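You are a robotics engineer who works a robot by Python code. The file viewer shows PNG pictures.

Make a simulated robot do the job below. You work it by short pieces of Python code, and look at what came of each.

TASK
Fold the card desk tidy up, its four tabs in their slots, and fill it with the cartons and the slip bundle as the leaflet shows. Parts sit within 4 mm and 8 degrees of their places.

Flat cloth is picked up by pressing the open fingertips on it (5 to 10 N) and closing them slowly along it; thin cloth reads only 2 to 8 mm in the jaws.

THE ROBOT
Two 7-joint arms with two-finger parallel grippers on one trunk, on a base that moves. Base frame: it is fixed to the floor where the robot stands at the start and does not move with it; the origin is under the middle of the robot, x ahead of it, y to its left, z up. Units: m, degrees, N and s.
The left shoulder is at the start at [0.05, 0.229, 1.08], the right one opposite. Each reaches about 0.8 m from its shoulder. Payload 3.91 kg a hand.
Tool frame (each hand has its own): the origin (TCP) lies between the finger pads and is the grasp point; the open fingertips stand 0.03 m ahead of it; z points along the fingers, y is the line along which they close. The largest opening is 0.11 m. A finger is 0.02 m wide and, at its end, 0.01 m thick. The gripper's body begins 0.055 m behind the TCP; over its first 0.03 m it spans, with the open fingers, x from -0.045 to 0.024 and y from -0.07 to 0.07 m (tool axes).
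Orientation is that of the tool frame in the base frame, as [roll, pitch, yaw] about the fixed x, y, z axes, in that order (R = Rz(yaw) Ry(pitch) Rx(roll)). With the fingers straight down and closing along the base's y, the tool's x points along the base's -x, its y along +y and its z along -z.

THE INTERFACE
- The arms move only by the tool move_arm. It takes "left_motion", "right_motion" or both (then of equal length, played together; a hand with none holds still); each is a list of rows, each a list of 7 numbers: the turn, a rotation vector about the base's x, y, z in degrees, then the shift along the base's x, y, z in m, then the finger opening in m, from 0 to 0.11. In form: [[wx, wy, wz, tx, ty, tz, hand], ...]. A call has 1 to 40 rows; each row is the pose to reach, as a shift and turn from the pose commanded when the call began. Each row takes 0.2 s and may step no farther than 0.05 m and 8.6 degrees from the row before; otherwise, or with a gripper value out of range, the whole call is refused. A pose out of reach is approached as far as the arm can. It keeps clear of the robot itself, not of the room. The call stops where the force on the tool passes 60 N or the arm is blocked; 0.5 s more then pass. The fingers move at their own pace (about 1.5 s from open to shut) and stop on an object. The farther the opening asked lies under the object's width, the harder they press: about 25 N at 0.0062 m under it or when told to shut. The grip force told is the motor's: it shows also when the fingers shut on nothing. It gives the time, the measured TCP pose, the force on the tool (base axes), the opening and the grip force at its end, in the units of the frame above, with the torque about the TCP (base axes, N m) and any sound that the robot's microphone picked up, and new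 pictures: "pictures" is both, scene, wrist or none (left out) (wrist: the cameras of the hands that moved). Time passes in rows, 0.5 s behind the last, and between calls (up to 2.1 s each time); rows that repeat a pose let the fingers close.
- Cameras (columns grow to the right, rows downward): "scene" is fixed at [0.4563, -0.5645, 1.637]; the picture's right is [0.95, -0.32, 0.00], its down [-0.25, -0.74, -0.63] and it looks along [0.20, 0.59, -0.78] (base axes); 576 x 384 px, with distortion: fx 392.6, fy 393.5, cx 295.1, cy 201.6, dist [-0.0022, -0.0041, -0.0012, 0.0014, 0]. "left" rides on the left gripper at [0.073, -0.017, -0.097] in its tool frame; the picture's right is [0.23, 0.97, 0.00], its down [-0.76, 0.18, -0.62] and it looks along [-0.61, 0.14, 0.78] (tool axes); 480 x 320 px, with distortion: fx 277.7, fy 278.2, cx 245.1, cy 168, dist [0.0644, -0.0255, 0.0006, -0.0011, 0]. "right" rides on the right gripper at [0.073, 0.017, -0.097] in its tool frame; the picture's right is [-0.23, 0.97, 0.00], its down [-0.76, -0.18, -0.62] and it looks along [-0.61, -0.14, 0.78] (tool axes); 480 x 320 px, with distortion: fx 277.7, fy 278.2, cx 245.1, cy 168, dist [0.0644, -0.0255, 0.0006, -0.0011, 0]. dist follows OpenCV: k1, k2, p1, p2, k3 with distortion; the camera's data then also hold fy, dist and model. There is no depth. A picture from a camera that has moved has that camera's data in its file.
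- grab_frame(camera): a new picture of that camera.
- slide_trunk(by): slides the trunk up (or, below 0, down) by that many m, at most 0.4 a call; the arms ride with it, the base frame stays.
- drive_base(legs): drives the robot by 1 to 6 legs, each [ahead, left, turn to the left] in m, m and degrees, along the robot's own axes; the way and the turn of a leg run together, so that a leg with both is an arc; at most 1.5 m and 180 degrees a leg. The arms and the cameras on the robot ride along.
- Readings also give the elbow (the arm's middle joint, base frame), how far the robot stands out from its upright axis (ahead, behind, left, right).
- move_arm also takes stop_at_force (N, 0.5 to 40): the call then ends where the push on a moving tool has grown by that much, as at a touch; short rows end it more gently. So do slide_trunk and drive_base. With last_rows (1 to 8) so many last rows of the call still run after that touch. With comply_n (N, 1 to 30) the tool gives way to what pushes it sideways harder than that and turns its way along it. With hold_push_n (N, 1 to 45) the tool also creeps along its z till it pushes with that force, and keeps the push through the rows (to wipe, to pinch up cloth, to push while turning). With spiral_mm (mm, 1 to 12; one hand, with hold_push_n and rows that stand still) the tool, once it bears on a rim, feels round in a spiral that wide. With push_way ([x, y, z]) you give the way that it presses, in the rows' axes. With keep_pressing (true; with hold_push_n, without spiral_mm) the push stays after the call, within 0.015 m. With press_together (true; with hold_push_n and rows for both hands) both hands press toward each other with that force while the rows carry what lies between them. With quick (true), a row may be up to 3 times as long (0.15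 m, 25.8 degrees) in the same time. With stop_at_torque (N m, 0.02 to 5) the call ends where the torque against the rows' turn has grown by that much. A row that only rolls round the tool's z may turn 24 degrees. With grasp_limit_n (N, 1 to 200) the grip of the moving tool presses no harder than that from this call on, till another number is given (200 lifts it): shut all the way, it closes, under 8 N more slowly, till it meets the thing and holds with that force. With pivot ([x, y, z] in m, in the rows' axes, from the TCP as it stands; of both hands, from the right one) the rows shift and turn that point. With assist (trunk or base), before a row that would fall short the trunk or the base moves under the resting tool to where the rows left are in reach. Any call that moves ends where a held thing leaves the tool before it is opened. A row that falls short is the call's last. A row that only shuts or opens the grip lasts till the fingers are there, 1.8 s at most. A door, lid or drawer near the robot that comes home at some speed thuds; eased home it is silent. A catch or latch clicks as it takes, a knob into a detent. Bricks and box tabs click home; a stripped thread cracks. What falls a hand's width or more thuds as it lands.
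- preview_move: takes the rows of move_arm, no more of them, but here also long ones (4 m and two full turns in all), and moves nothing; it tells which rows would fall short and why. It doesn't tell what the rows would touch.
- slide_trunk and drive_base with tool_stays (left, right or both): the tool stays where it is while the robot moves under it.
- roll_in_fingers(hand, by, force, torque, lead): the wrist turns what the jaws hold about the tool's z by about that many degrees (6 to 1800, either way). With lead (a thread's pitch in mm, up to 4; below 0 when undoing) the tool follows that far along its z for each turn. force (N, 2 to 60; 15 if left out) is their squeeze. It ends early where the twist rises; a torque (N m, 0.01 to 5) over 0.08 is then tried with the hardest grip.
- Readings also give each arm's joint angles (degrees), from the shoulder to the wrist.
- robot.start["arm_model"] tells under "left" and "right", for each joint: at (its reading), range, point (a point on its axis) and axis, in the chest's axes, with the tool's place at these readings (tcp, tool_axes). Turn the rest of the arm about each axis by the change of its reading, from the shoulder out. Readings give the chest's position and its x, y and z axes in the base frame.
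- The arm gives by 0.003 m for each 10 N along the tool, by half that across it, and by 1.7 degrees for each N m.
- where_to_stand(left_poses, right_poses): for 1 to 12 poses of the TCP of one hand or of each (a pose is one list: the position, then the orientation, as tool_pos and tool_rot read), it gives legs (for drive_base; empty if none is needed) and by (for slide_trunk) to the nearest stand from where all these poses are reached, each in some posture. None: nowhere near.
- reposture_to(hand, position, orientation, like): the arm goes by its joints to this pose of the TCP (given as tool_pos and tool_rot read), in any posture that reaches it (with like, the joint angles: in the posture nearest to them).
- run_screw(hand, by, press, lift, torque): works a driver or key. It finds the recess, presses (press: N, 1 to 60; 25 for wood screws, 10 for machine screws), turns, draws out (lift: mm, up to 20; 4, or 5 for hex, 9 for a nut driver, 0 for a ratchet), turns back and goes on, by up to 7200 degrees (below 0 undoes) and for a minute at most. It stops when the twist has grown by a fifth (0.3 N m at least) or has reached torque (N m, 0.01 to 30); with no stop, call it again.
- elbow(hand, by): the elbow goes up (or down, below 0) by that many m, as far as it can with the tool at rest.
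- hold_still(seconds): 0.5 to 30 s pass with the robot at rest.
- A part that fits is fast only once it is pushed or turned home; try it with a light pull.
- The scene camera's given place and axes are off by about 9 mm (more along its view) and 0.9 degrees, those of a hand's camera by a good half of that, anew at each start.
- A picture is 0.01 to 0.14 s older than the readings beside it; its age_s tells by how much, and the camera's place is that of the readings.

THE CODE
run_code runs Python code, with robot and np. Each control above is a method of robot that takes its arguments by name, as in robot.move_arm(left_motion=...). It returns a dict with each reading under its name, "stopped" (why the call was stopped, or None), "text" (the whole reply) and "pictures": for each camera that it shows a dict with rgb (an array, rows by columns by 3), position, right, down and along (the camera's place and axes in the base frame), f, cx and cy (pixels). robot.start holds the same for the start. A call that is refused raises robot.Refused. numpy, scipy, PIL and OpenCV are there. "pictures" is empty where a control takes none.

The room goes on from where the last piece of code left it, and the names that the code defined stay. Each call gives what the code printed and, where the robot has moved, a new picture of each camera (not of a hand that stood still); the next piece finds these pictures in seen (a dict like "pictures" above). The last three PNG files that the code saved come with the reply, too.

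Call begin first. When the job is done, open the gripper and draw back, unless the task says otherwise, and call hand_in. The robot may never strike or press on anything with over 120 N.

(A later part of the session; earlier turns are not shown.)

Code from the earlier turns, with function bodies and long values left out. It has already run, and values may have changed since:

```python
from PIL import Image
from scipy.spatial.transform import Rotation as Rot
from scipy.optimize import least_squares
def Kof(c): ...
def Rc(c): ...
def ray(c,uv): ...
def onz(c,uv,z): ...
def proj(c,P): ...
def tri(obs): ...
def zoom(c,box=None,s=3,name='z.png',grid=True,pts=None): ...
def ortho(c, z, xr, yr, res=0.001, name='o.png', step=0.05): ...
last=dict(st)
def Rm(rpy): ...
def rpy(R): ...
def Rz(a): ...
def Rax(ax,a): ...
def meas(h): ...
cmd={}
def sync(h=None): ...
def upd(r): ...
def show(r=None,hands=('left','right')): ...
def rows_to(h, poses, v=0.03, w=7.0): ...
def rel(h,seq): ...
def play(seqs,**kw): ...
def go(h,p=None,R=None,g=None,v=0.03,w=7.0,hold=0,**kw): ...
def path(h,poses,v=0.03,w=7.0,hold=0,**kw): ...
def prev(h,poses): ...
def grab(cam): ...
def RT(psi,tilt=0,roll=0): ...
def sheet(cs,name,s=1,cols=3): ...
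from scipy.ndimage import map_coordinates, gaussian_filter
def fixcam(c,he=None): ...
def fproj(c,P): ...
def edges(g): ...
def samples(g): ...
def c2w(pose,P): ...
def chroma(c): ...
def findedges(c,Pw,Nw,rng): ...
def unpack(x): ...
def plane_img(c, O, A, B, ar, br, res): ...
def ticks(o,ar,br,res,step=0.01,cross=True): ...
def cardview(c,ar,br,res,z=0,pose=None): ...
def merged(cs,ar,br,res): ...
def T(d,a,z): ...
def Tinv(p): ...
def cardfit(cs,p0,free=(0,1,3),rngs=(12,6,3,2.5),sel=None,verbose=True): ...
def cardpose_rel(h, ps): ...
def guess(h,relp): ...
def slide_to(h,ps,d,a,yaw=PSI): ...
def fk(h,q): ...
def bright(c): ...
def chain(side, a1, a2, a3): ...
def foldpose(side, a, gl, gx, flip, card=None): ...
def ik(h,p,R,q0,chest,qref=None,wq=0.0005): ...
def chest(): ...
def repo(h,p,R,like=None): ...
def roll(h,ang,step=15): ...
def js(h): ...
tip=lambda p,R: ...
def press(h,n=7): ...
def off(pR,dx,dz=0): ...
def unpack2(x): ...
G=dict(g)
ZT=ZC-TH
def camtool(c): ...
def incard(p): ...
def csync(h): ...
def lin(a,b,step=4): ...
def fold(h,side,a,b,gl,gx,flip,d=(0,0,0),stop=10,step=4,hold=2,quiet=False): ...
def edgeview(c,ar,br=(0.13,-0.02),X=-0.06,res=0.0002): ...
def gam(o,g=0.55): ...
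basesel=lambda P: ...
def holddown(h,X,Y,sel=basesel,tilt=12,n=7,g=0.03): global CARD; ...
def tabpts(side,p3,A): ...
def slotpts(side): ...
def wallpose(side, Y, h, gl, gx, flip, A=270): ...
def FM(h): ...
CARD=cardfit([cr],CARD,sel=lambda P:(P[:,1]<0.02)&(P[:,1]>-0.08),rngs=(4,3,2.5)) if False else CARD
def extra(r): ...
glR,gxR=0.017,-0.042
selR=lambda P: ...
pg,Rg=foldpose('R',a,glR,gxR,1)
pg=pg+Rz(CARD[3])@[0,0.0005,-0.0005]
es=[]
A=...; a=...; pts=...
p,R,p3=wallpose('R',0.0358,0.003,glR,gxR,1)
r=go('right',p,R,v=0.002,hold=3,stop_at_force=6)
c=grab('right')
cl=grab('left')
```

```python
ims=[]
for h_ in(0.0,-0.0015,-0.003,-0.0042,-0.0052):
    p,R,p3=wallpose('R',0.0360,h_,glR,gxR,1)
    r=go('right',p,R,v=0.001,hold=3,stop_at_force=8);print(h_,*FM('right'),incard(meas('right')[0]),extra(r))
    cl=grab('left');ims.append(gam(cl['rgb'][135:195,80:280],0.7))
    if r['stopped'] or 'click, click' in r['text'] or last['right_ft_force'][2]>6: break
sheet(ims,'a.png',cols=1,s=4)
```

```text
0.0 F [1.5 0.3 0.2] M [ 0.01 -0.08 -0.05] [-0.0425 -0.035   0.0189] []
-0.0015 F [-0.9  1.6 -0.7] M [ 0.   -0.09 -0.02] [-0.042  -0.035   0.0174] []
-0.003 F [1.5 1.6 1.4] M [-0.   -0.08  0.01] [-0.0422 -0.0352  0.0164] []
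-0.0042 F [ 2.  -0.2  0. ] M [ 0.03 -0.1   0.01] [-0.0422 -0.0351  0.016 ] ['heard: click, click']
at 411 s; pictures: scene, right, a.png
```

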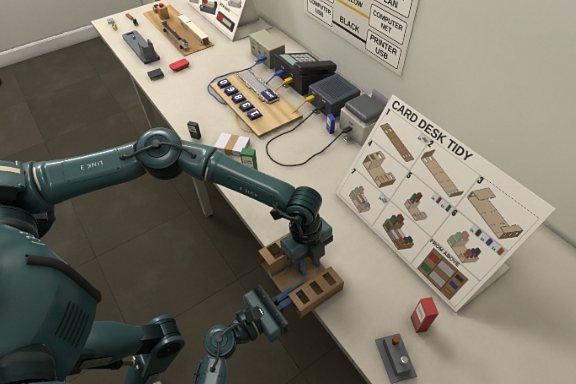

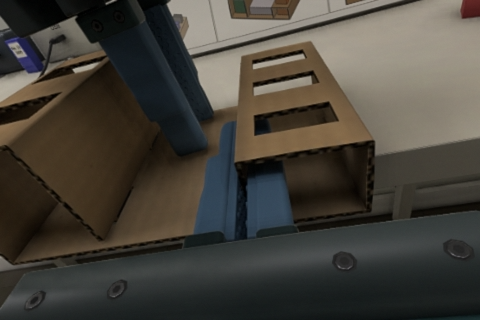

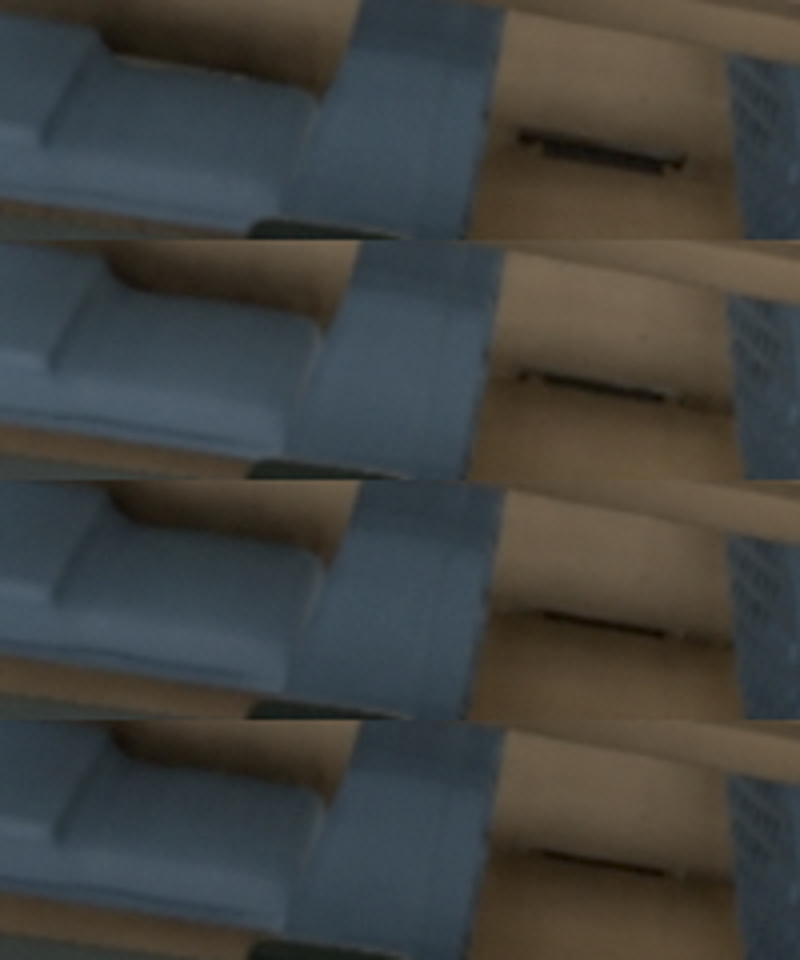

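```python
r=go('right',g=0.012,hold=3);print(*FM('right'),extra(r))
p,R=cmd['right']
r=go('right',p-0.065*R[:,2],v=0.008,stop_at_force=4,hold=1);print(*FM('right'),extra(r))
c=grab('right');cl=grab('left')
Image.fromarray(gam(edgeview(c,(0.10,-0.11),(0.07,-0.02),res=0.00015),0.7)).save('a.png')
zoom(gam(cl['rgb'],0.7),(60,120,300,230),s=6,name='b.png')
```

```text
F [0.1 0.3 0.3] M [0.01 0.01 0.02] []
F [0.3 0.  0.1] M [ 0.03 -0.01 -0.02] []
at 416 s; pictures: scene, right, a.png, b.png
```

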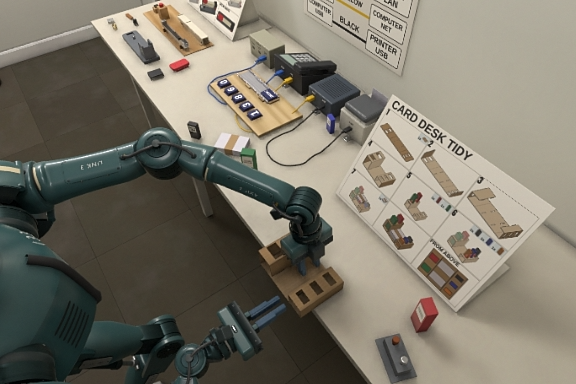

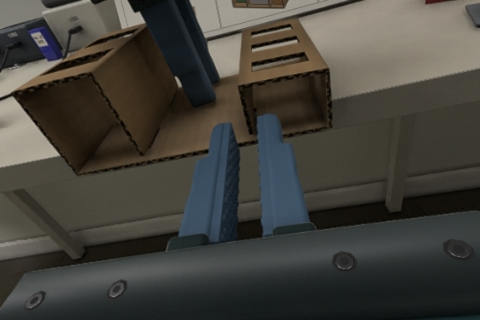

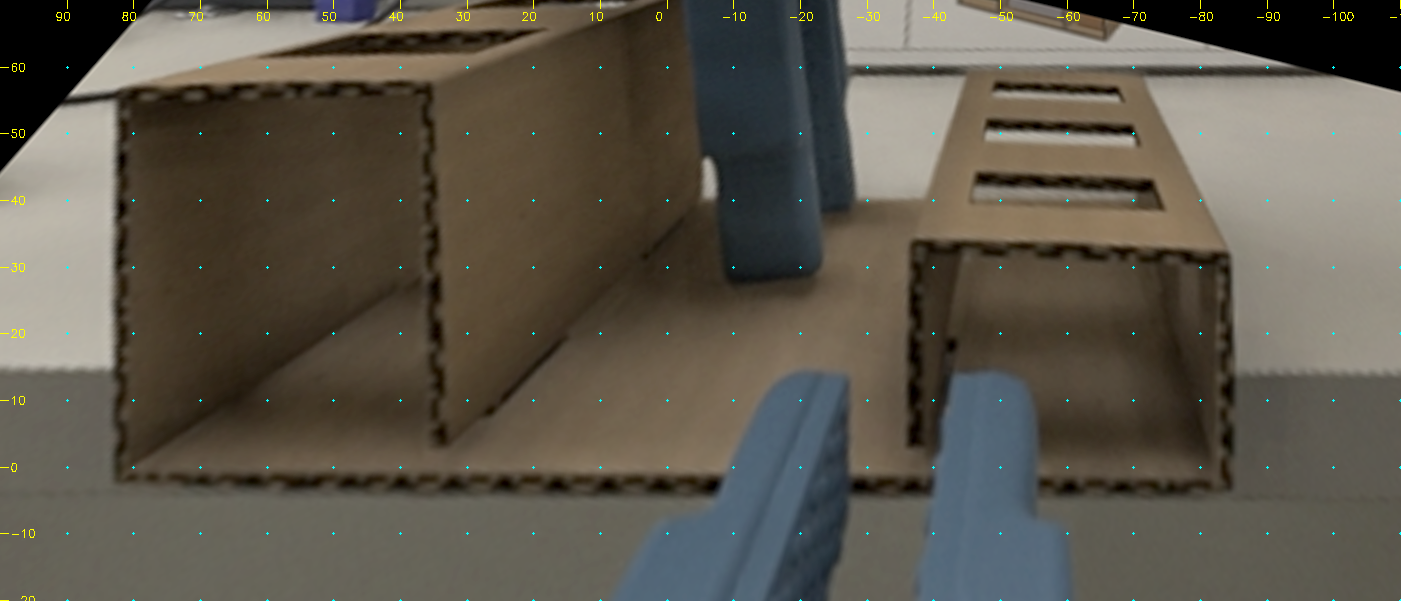

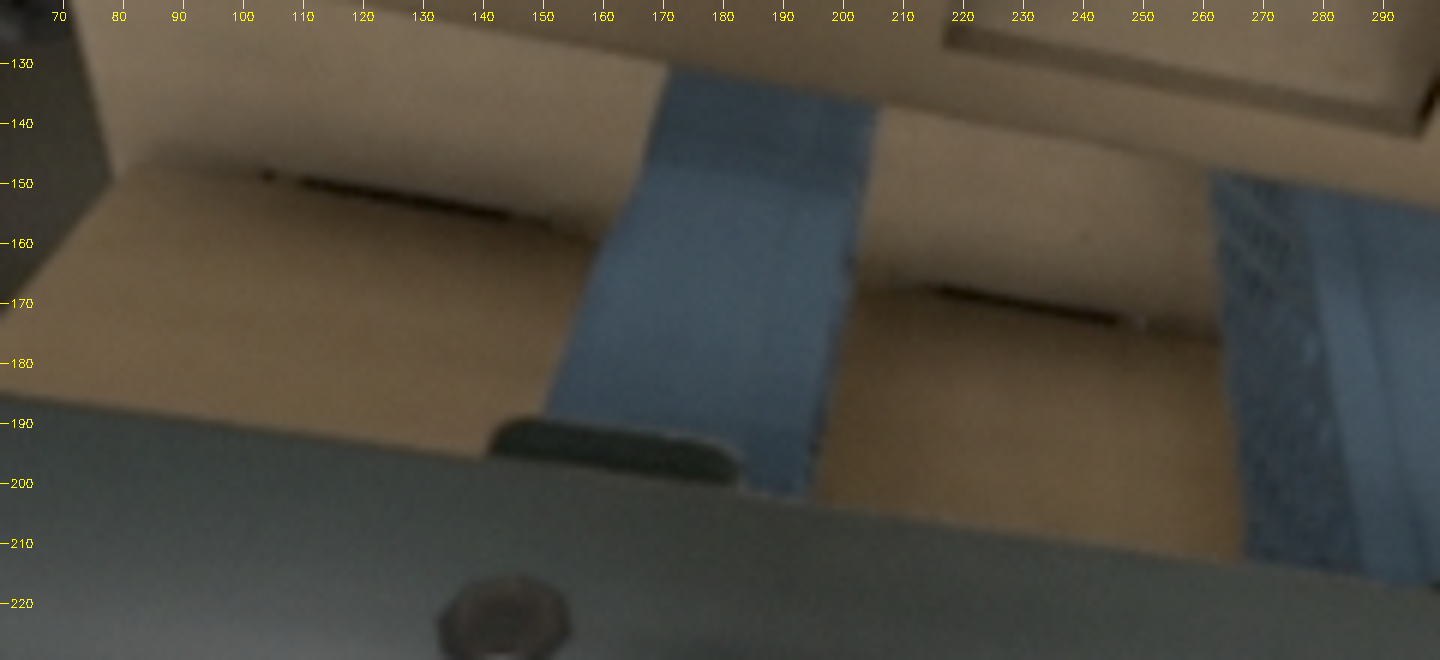

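```python
sync('left');p,R=cmd['left']
r=go('left',p-0.02*R[:,2],v=0.005);r=go('left',p+[0,0.005,0.14],v=0.02);r=go('left',(0.56,-0.02,1.02));
p,R=cmd['right']
r=go('right',c2w(CARD,[-0.107,0.0,0.018]),g=0.066,v=0.015,hold=3);c=csync('right')
r=go('right',c2w(CARD,[-0.098,-0.0005,0.018]),hold=1);c=grab('right')
Image.fromarray(gam(edgeview(c,(0.10,-0.11),(0.07,-0.02),res=0.00015),0.7)).save('a.png')
r=go('right',c2w(CARD,[-0.06,-0.0005,0.018]),v=0.004,stop_at_force=3,hold=1);print(*FM('right'),extra(r))
```

```text
F [ 0.2 -0.5 -0.4] M [-0.01 -0.03  0.03] []
at 425 s; pictures: scene, right, left, a.png
```

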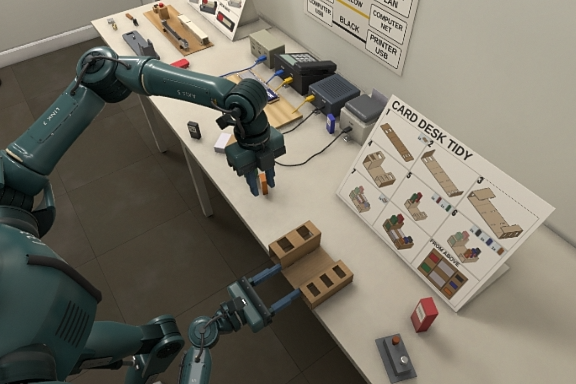

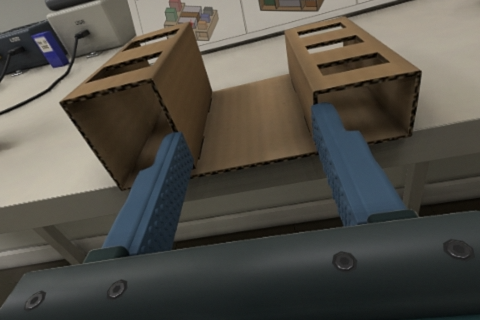

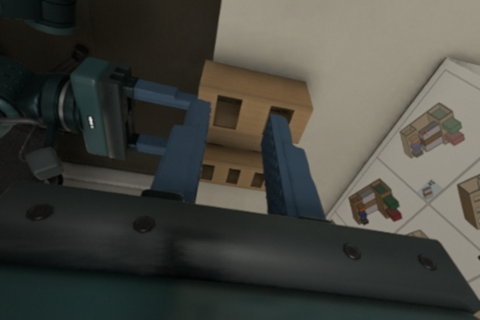

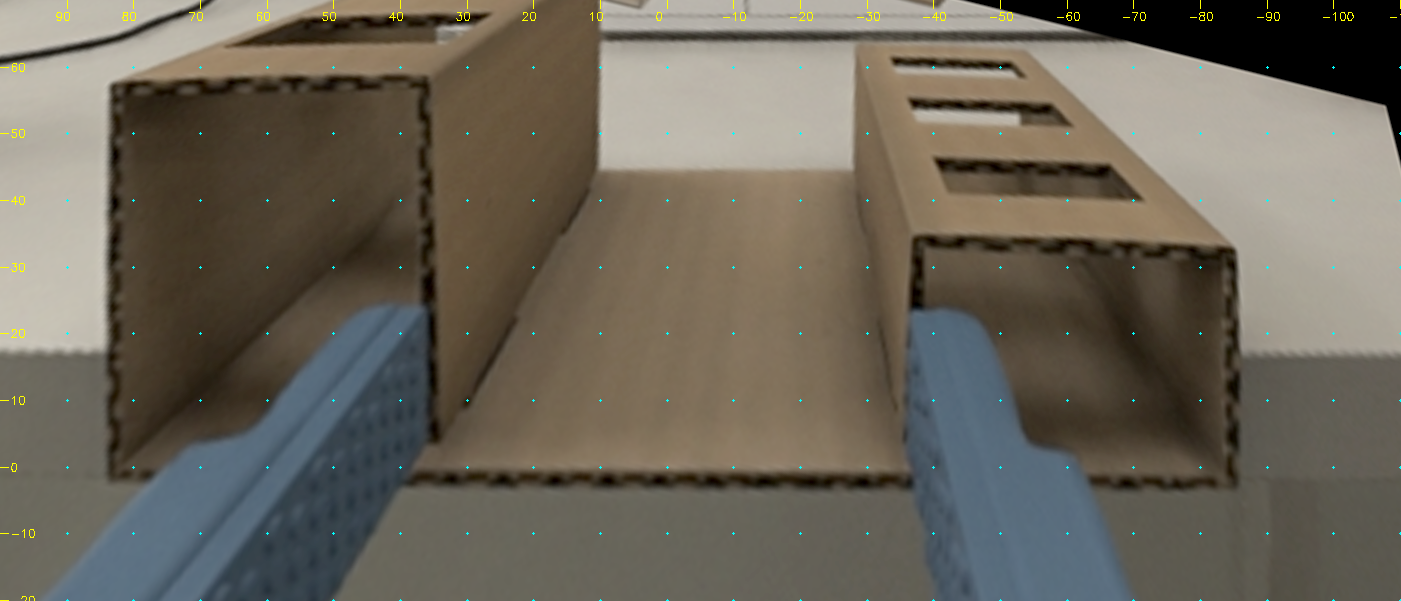

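```python
r=go('right',c2w(CARD,[0.010,-0.0005,0.018]),v=0.004,stop_at_force=3,hold=1);print(*FM('right'),extra(r))
c=grab('right')
p,R=cmd['right']
r=go('right',p-0.03*R[:,2],v=0.01)
r=go('right',p-0.06*R[:,2]+[0,0,0.05],v=0.02,hold=1);c=grab('right');js('right')
CARD[:3]=c2w(CARD,[0.0985,-0.0005,0]);print(CARD,Tinv(CARD))
```

```text
F [ 0.5 -0.1 -0.3] M [ 0.    0.01 -0.03] []
right [18.6, 20.9, -53.2, 115.2, -47.9, -54.7, -111.8] [0.2505, -0.4935, 0.8001] chest z 1.0734
[ 0.6957 -0.1312  0.8033 16.2   ] [0.1247 0.0194 0.8033]
at 431 s; pictures: scene, right
```

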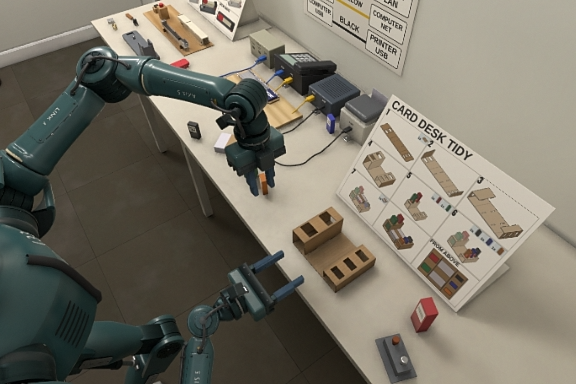

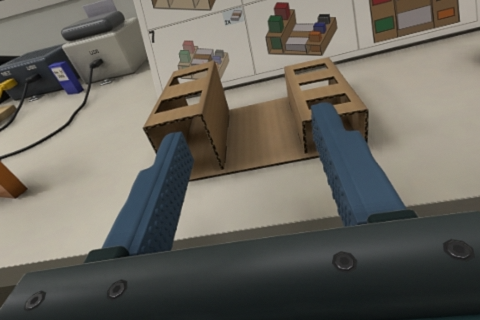

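```python
p,R=cmd['right']
r=go('right',(0.60,-0.30,1.07),v=0.03);roll('right',120);js('right')
r=repo('right',(0.55,-0.32,1.05),RT(12,0),[110,40,-90,90,-72,100,-135])
r=go('left',(0.52,0.03,1.05));roll('left',270);r=go('left',(0.45,0.05,1.05),RT(12,0),g=0.06);js('left')
r=go('right',(0.48,-0.34,1.05),g=0.06)
r=upd(robot.drive_base(legs=[[0.18,-0.005,4]]));sync();print(r['text'])
```

```text
right [25.4, -3.1, -3.4, 131.7, 3.4, -67.3, -62.6] [0.2839, -0.3708, 0.8028] chest z 1.0734
right [ 0.5503 -0.3198  1.0512] [ 179.9    0.  -167.9] F [0.3, 0.7, 0.0] M [0.0, -0.01, 0.01] w 0.066 g 0.1
  t 440.5 stopped None []
[110.7, 40.7, -88.6, 90.8, -73.6, 104.2, -131.7] [0.3893, -0.5634, 1.1609]
left [108.5, 43.7, -84.1, 102.7, -72.1, 104.7, -114.2] [0.2656, 0.2757, 1.1523] chest z 1.0753
time: 449.3
left_tool_pos: [0.6102, 0.103, 1.0446]
left_tool_rot: [-179.7, -0.2, -164.2]
left_ft_force: [0.6, 0.0, -0.1]
left_moment: [0.04, -0.02, -0.01]
left_gripper_width: 0.0603
left_grasp_force: 0.1
left_joint angles: [108.4, 43.6, -84.1, 102.5, -72.0, 104.8, -114.2]
left_elbow: [0.4099, 0.3105, 1.1536]
right_tool_pos: [0.6665, -0.2826, 1.0488]
right_tool_rot: [-179.7, -0.1, -163.8]
right_ft_force: [0.0, 0.3, 0.3]
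right_moment: [0.02, 0.0, 0.02]
right_gripper_width: 0.06
right_grasp_force: 0.0
right_joint angles: [111.7, 49.8, -85.9, 108.6, -69.6, 104.9, -122.0]
right_elbow: [0.5705, -0.5548, 1.1552]
trunk travel left (down, up): [-0.295, 0.208]
robot x, y, heading: [0.2278, -0.1637, 12.3]
stands out: [0.474, 0.295, 0.492, 0.515]
chest position: [0.2294, -0.1656, 1.075]
chest axes: [[0.9779, 0.209, -0.0004], [-0.209, 0.9779, 0.0], [0.0004, 0.0001, 1.0]]
at 449 s; pictures: scene, right, left
```

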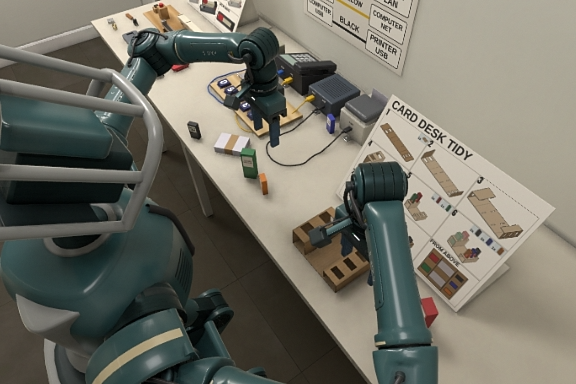

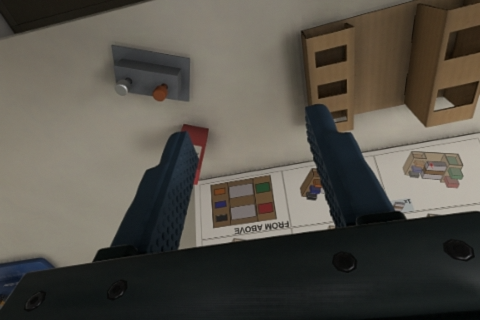

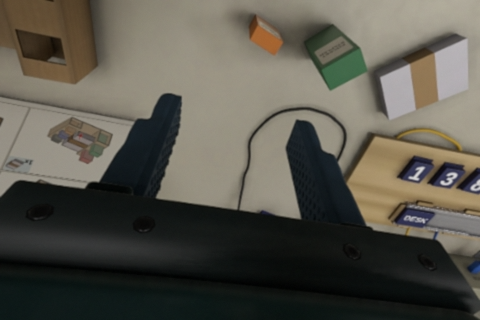

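```python
r=go('right',(0.745,-0.35,0.97),RT(2,0),g=0.09,hold=1);v1=csync('right');js('right')
r=go('right',(0.775,-0.335,0.96),RT(-35,0),hold=1);v2=grab('right')
r=go('right',c2w(CARD,[-0.03,0.0,0.14]),RT(22,0),hold=1);t1=grab('right')
r=go('right',c2w(CARD,[0.0,0.03,0.12]),RT(16,-5),hold=1);t2=grab('right');js('right')
zoom(v1,(140,40,380,240),s=5,name='a.png');zoom(v2,(140,20,380,220),s=5,name='b.png');zoom(t1,s=3,name='c.png')
```

```text
right [102.3, 56.6, -90.9, 98.7, -81.7, 98.1, -127.2] [0.5592, -0.5792, 1.1163] chest z 1.075
right [95.0, 18.2, -90.5, 87.5, -80.8, 93.3, -114.5] [0.6352, -0.3912, 1.1046] chest z 1.0779
at 456 s; pictures: scene, right, a.png, b.png, c.png
```

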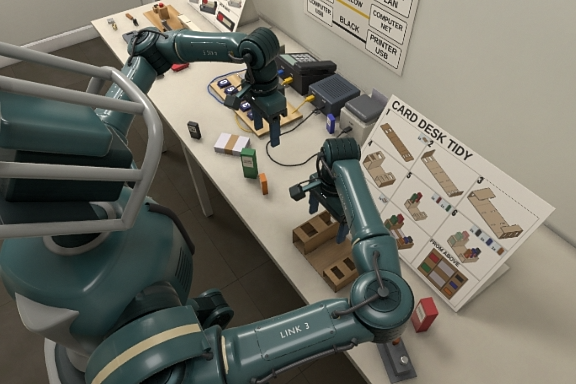

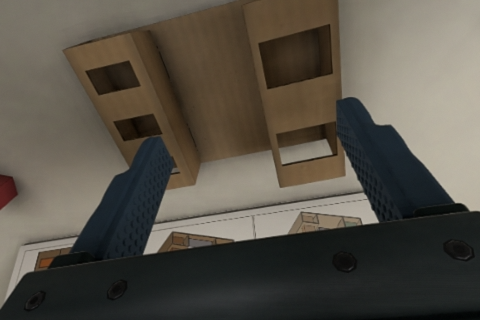

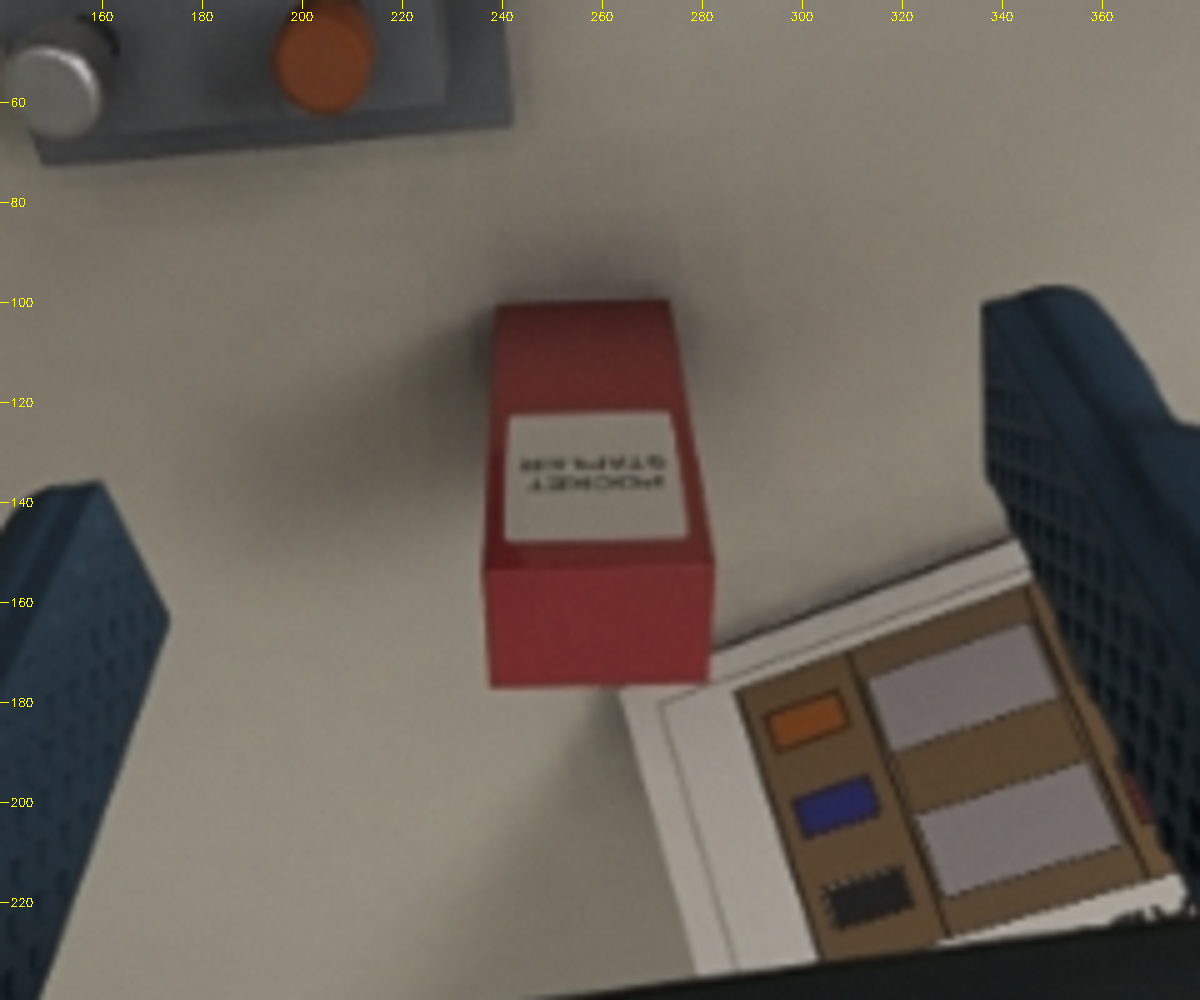

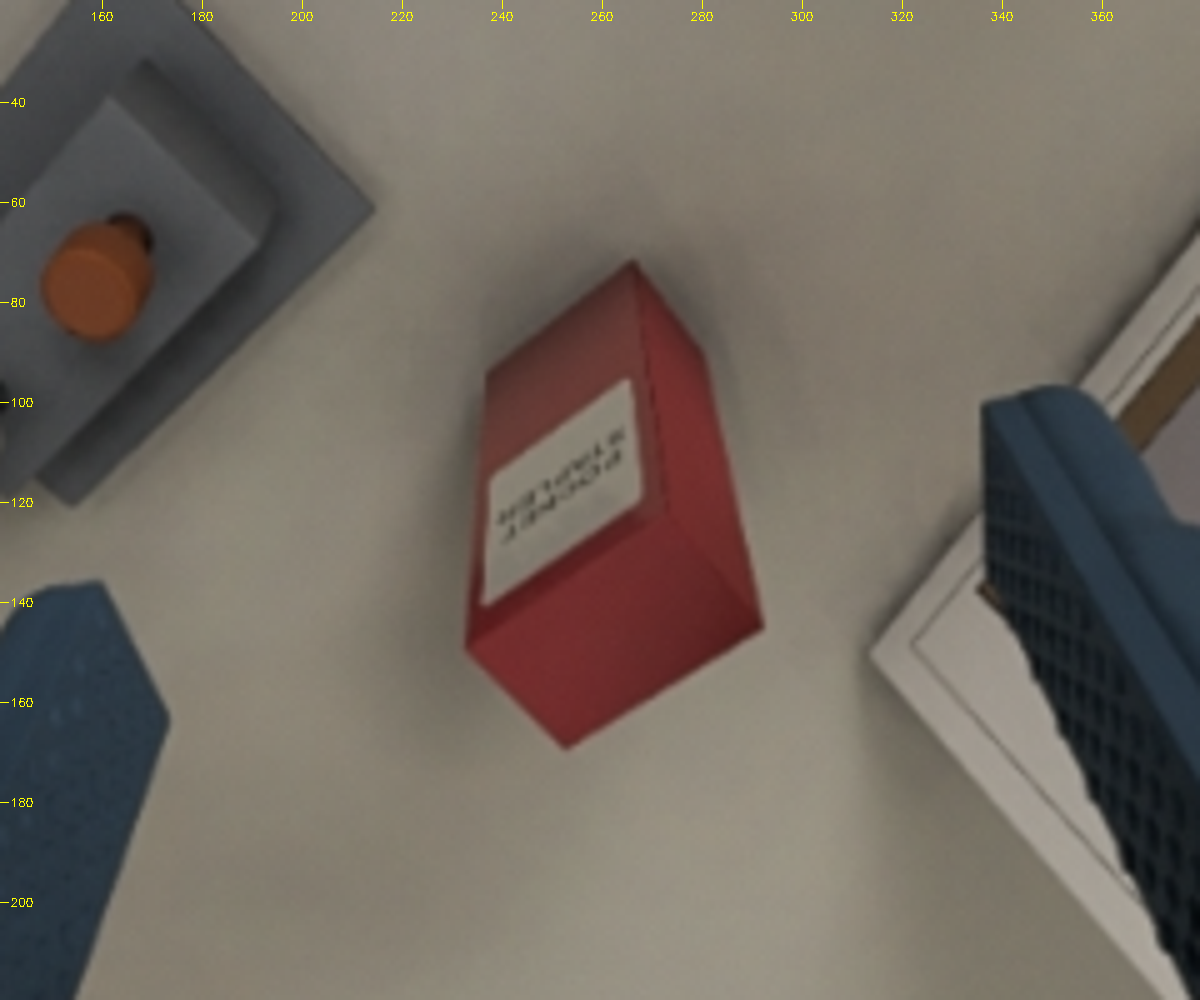

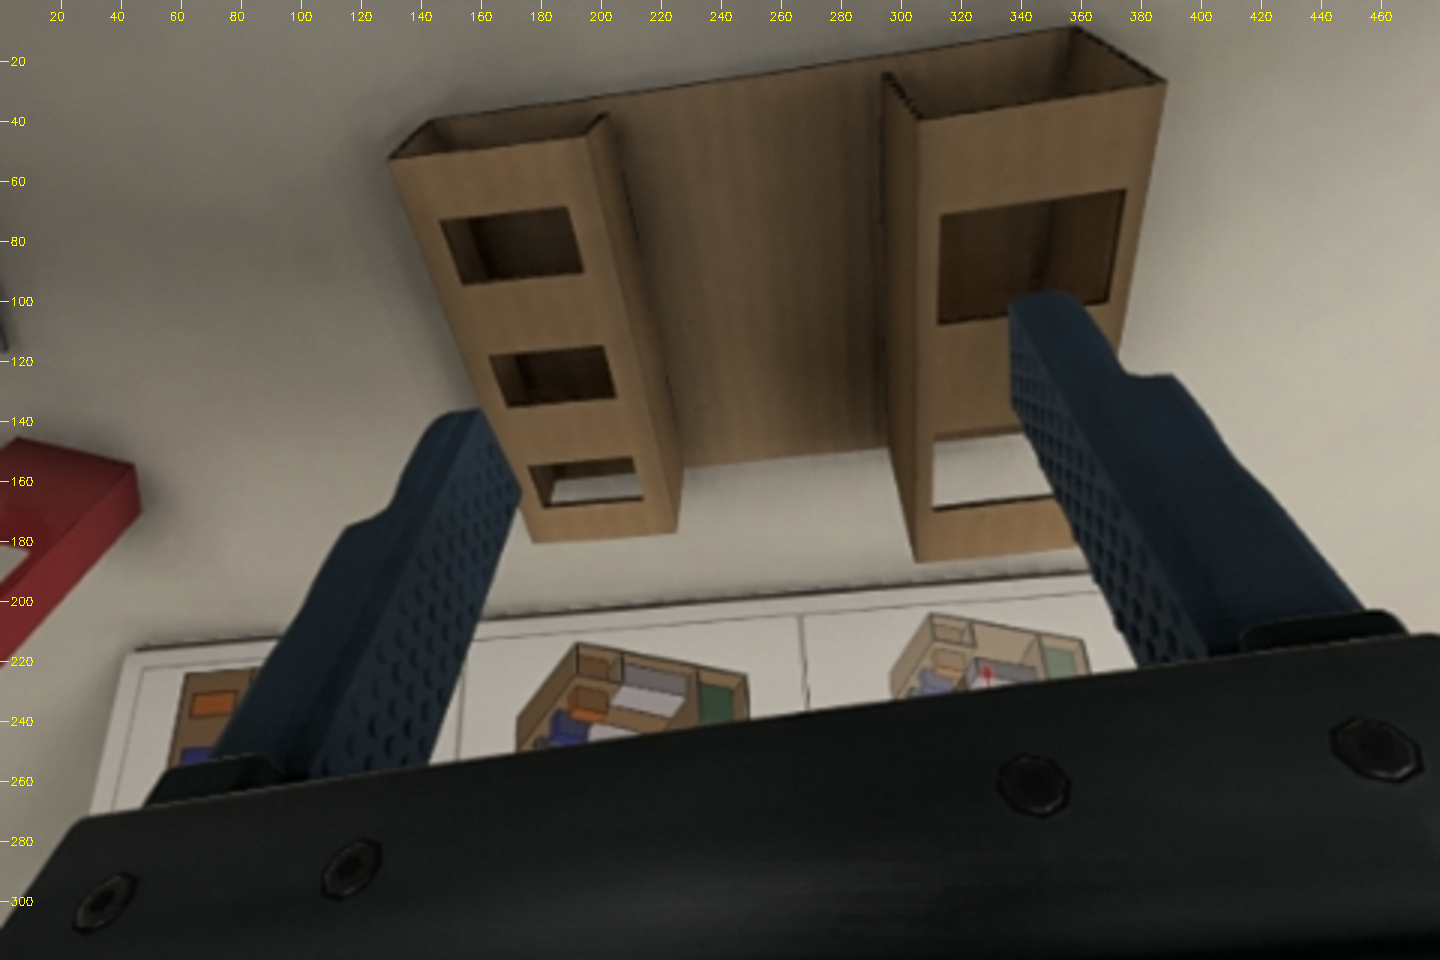

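```python
def boxpt(b,s): # b: x,y,yaw,depth,width,height
    return np.array([b[0],b[1],ZT])+Rz(b[2])@np.array([s[0]*b[3]/2,s[1]*b[4]/2,s[2]*b[5]])
def boxfit(obs,b0,free=range(6)):
    b=np.array(b0,float);free=list(free)
    def res(x):
        q=b.copy();q[free]=x
        return np.concatenate([fproj(fixcam(c),boxpt(q,s))[0]-uv for c,s,uv in obs])
    s=least_squares(res,b[free],x_scale=np.array([1e-3,1e-3,1,1e-3,1e-3,1e-3])[free]);b[free]=s.x
    print('box',b,'rms',round(float(np.sqrt(np.mean(s.fun**2))),2));return b
def zp(box,s,pts): return [(box[0]+x/s-0.5,box[1]+y/s-0.5) for x,y in pts]
o=[(v1,s,uv) for s,uv in zip([(-1,-1,0),(-1,1,0),(-1,-1,1),(-1,1,1),(1,-1,1),(1,1,1)],zp((140,40),5,[(497,305),(668,299),(483,570),(714,562),(491,688),(708,683)]))]
o2=[(v2,s,uv) for s,uv in zip([(-1,-1,0),(-1,1,0),(1,1,0),(1,1,1),(1,-1,1),(-1,-1,1),(-1,1,1)],zp((140,20),5,[(486,374),(634,258),(704,353),(765,628),(567,750),(465,648),(667,512)]))]
b0=[0.803,-0.352,-6,0.024,0.036,0.09]
boxfit(o,b0);boxfit(o2,b0);RED=boxfit(o+o2,b0)
def gedges(c,Pw,Tw,rng,thr=7):
    # nearest strong colour edge across the projected tangent
    uv=fproj(c,Pw);t=fproj(c,Pw+Tw*0.001)-uv;t/=np.linalg.norm(t,axis=1)[:,None];n=np.c_[-t[:,1],t[:,0]]
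    im=[gaussian_filter(c['rgb'][...,k].astype(float),0.6) for k in range(3)];s=np.arange(-rng-1,rng+1.01,0.25);out=[]
    front=((Pw-c['position'])@np.array(c['along']))>0.03
    for i in range(len(uv)):
        if not(front[i] and 4<uv[i,0]<im[0].shape[1]-4 and 4<uv[i,1]<im[0].shape[0]-4): continue
        pr=np.array([np.mean([map_coordinates(ch,[uv[i,1]+s*n[i,1]+k*t[i,1],uv[i,0]+s*n[i,0]+k*t[i,0]],order=1) for k in(-1,0,1)],0) for ch in im])
        out.append((i,uv[i],n[i],pr,s))
    return out
TP=dict(yl=0.0605,yr=-0.0603,zl=0.058,zr=0.034)
def tidy_samples(tp):
    P=[];Nn=[]
    def rect(xc,yc,hx,hy,z):
        for t in(-.6,-.2,.2,.6):
            for sg in(-1,1):
                P.append((xc+sg*hx,yc+t*hy,z));Nn.append((-sg,0,0));P.append((xc+t*hx,yc+sg*hy,z));Nn.append((0,-sg,0))
    for a in(-1,1): rect(a*G['Lv'],tp['yl'],G['Lw'],(G['L1']-G['L0'])/2,tp['zl'])
    for a in(-1,0,1): rect(a*G['Rv'],tp['yr'],G['Rw'],(G['R1']-G['R0'])/2,tp['zr'])
    for y,z in((tp['yl'],tp['zl']),(tp['yr'],tp['zr'])):
        for t in(-.016,-.005,.005,.016):
            for sg in(-1,1): P.append((sg*0.06,y+t,z));Nn.append((sg,0,0))
    return np.array(P),np.array(Nn,float)
def tidyfit(cs,p0,shape=False,rngs=(8,4,2.5,2),sel=None):
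    ps=np.array(p0,float);cs=[fixcam(c) for c in cs];tp=dict(TP);ks=['yr','zl','zr'] if shape else []
    for rng in rngs:
        P,N=tidy_samples(tp);m=np.ones(len(P),bool) if sel is None else sel(P);obs=[]
        for c in cs:
            o=findedges(c,c2w(ps,P),N@Rz(ps[3]).T,rng);o=[a for a in o if m[a[0]]]
            if o: obs.append((c,np.array([a[0] for a in o]),np.array([a[1] for a in o]),np.array([a[2] for a in o])))
        def un(x):
            q=ps.copy();q[[0,1,3]]=x[:3];t=dict(tp);t.update(zip(ks,x[3:]));return q,t
        def res(x):
            q,t=un(x);Pw=c2w(q,tidy_samples(t)[0])
            return np.concatenate([np.sum((fproj(c,Pw[i])-uv)*n,1) for c,i,uv,n in obs])
        s=least_squares(res,np.r_[ps[[0,1,3]],[tp[k] for k in ks]],loss='soft_l1',f_scale=0.7,x_scale=[1e-3,1e-3,0.1]+[1e-3]*len(ks));ps,tp=un(s.x)
    print('tidy',ps,{k:round(float(v),4) for k,v in tp.items()} if shape else '','n',len(s.fun),'med',round(float(np.median(np.abs(s.fun))),2));return ps
tidyfit([t1],CARD,True);tidyfit([t2],CARD,True);ps=tidyfit([t1,t2],CARD)
zoom(t1,s=3,name='a.png',pts=fproj(fixcam(t1),c2w(ps,tidy_samples(TP)[0])))
```

```text
box [ 0.8038 -0.3534 -8.7817  0.0238  0.0353  0.0935] rms 0.09
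box [ 0.8033 -0.3526 -9.0249  0.0234  0.0352  0.0949] rms 0.18
box [ 0.8036 -0.3531 -8.8901  0.0236  0.0354  0.0939] rms 0.31
tidy [ 0.6954 -0.1302  0.8033 16.6511] {'yl': 0.0605, 'yr': -0.0595, 'zl': 0.0585, 'zr': 0.0338} n 64 med 0.13
tidy [ 0.6959 -0.1292  0.8033 16.5169] {'yl': 0.0605, 'yr': -0.0594, 'zl': 0.0582, 'zr': 0.0346} n 42 med 0.21
tidy [ 0.6955 -0.1291  0.8033 16.3977]  n 102 med 0.42
at 456 s; pictures: a.png
```

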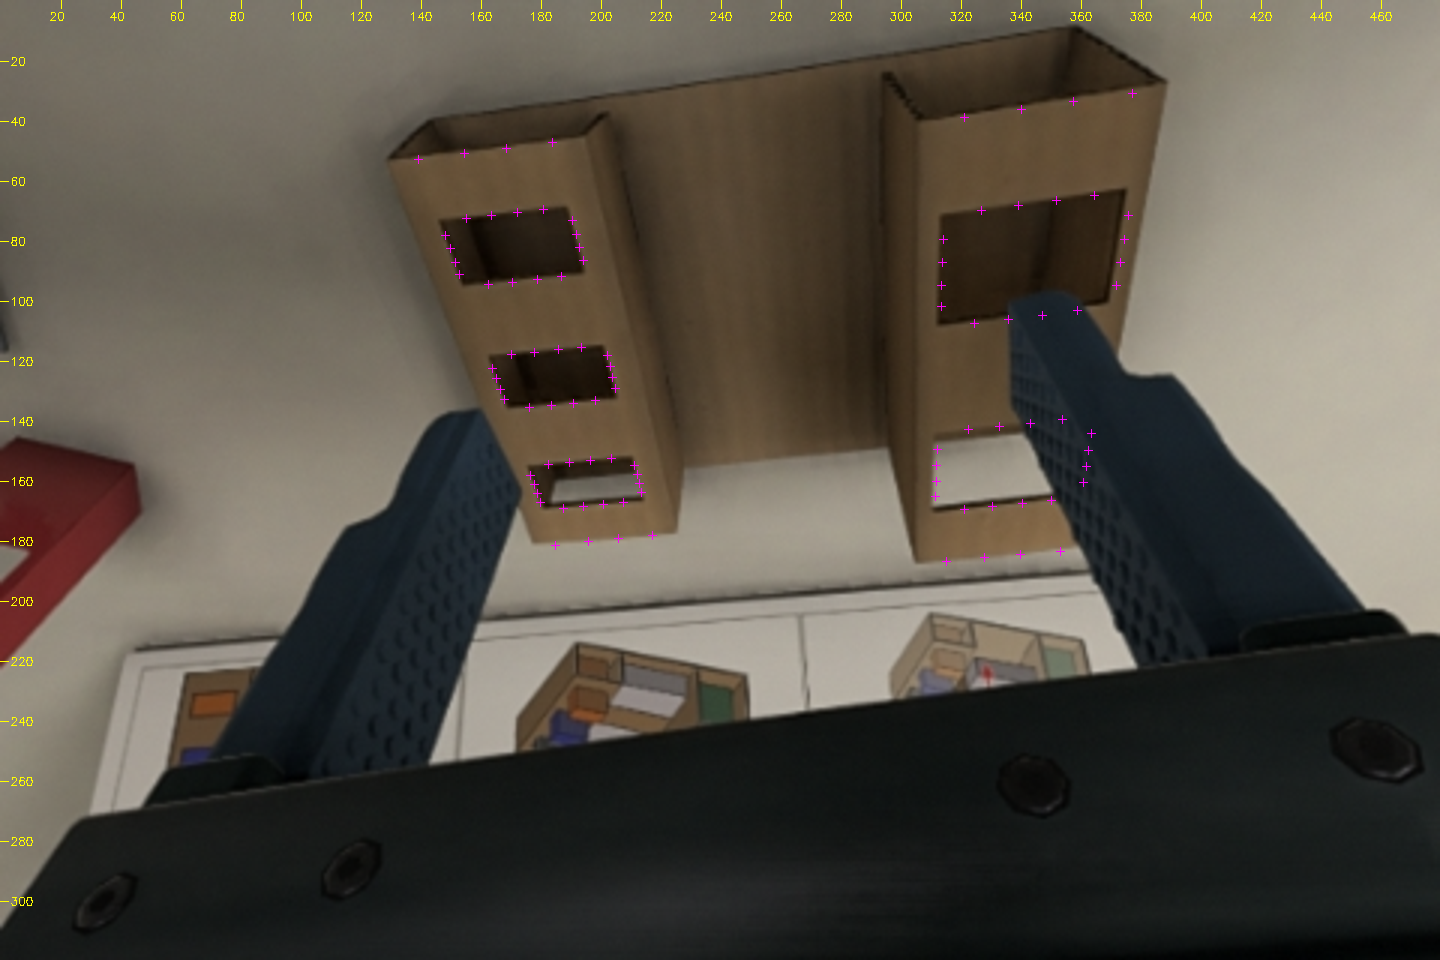

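```python
TP=dict(yl=0.060,yr=-0.060,zl=0.0583,zr=0.0342);CARD=tidyfit([t1,t2],CARD)
def pick(h,b,depth,gopen,lim=10,up=0.09,yaw=None):
    R=RT(b[2] if yaw is None else yaw);p=np.array([b[0],b[1],ZT+b[5]-depth+0.03])
    r=go(h,p+[0,0,0.06+depth*0],R,g=gopen,hold=1);c=csync(h)
    r=go(h,p,R,v=0.005,stop_at_force=3,hold=1)
    if r['stopped']: print(r['stopped']);return None
    r=go(h,g=0.0,hold=5,grasp_limit_n=lim);show(hands=[h]);c1=grab(h)
    r=go(h,p+[0,0,0.01],R,v=0.004);r=go(h,p+[0,0,up],R,v=0.02,hold=1);show(hands=[h]);return c1
r=go('right',(0.76,-0.28,0.98),RT(0),g=0.06)
c1=pick('right',RED,0.026,0.06,up=0.085)
c=grab('right');zoom(c,s=3,name='a.png')
```

```text
tidy [ 0.6955 -0.1293  0.8033 16.442 ]  n 104 med 0.45
right [ 0.8017 -0.3542  0.8976] [-179.7    0.   171.1] F [0.5, -0.1, 0.0] M [-0.01, 0.01, 0.03] w 0.0358 g 9.2
  t 465.1 stopped None ["right joints allow a turn about the tool's z of: [290.0, -40.0]"]
right [ 0.802  -0.3541  0.9836] [-179.7    0.   171.1] F [0.1, 0.5, -0.2] M [0.0, -0.02, 0.03] w 0.0358 g 8.5
  t 467.5 stopped None ["right joints allow a turn about the tool's z of: [300.0, -40.0]"]
at 468 s; pictures: scene, right, a.png
```

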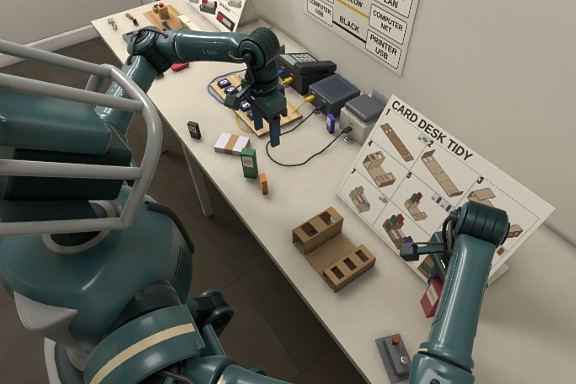

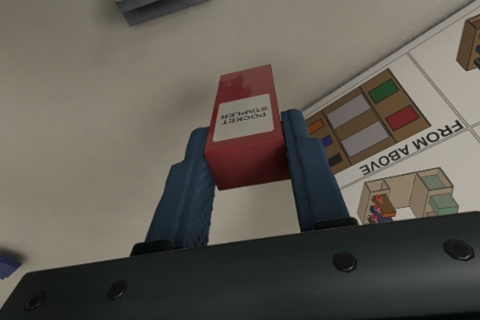

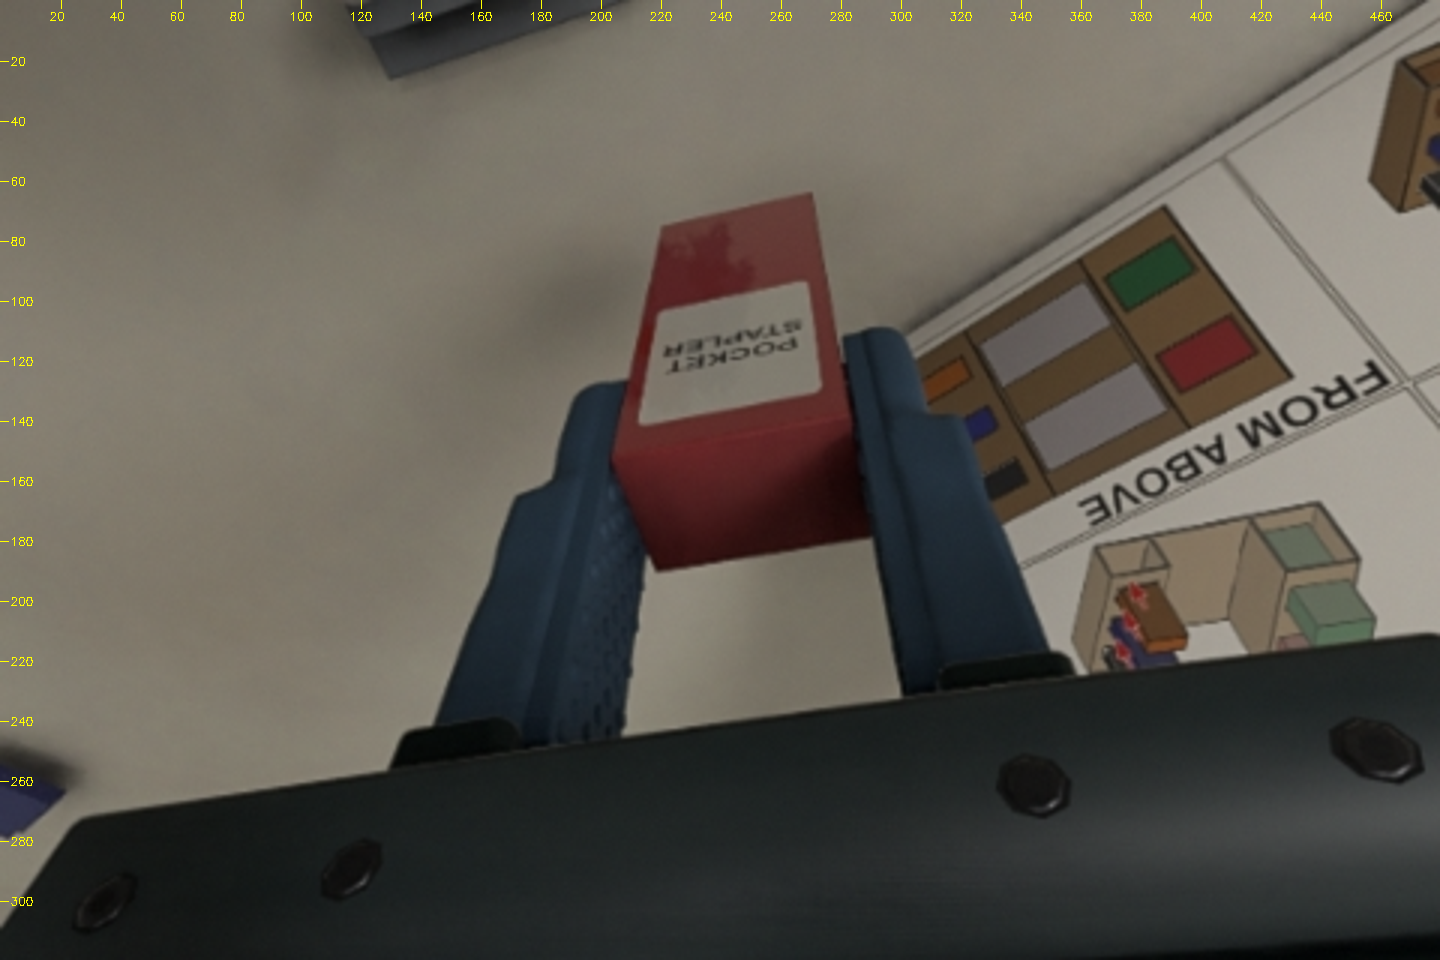

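```python
CORN=[(-1,-1,0),(-1,1,0),(-1,-1,1),(-1,1,1),(1,-1,1),(1,1,1)]
def inhand(c1,b,obs):
    b2=boxfit([(c1,s,uv) for s,uv in obs],b,free=(0,1,2));f=fixcam(c1)
    return dict(p=(np.array([b2[0],b2[1],ZT])-f['position'])@Rc(f),R=Rc(f).T@Rz(b2[2]),b=b2)
def held(c,H):
    f=fixcam(c);return f['position']+Rc(f)@H['p'],Rc(f)@H['R']
def heldpts(c,H):
    p,R=held(c,H);b=H['b'];return np.array([p+R@[s[0]*b[3]/2,s[1]*b[4]/2,s[2]*b[5]] for s in CORN])
H=inhand(c1,RED,zip(CORN[:5],zp((0,0),3,[(661,226),(812,192),(612,460),(851,415),(657,572)])))
print('diff',np.abs(c1['rgb'][70:190,215:280].astype(float)-c['rgb'][70:190,215:280]).mean())
def moveheld(h,H,target,yaw,c=None,**kw):
    # bring the held box's bottom centre to target (world), with given yaw
    c=c or grab(h);p,R=held(c,H);tp,tR=camtool(c)
    dR=Rz(yaw)@R.T
    newp=np.array(target)+dR@(tp-p)
    return go(h,cmd[h][0]+newp-tp,dR@cmd[h][1],**kw)
def wincheck(h,H,X,Y,z,sel=None,name='a.png'):
    global CARD
    c=grab(h);ps=tidyfit([c],CARD,sel=sel,rngs=(5,3,2));p,R=held(c,H)
    e=Rz(-ps[3])@(p-ps[:3]);rv=np.degrees(Rot.from_matrix(Rz(-ps[3])@R).as_rotvec())
    print('bottom in tidy',e.round(4),'err',(e-[X,Y,z]).round(4),'rot',rv.round(2))
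    f=fixcam(c);zoom(c,(120,0,400,200),s=5,name=name,pts=np.vstack([fproj(f,c2w(ps,tidy_samples(TP)[0])),fproj(f,heldpts(c,H))]))
    return c,ps,e,rv
r=go('right',(0.74,-0.25,0.985),RT(8))
W=(G['Lv'],TP['yl'])
r=moveheld('right',H,c2w(CARD,[W[0],W[1],0.085]),CARD[3],hold=1)
r=moveheld('right',H,c2w(CARD,[W[0],W[1],0.066]),CARD[3],v=0.008,hold=2)
c,ps,e,rv=wincheck('right',H,*W,0.066)
```

```text
box [ 0.803  -0.3555 -9.1331  0.0236  0.0354  0.0939] rms 0.4
diff 6.40068376068376
tidy [ 0.6952 -0.1288  0.8033 16.8205]  n 27 med 0.16
bottom in tidy [0.0282 0.06   0.0646] err [ 0.0002 -0.     -0.0014] rot [-0.07 -0.03 -0.26]
at 472 s; pictures: scene, right, a.png
```

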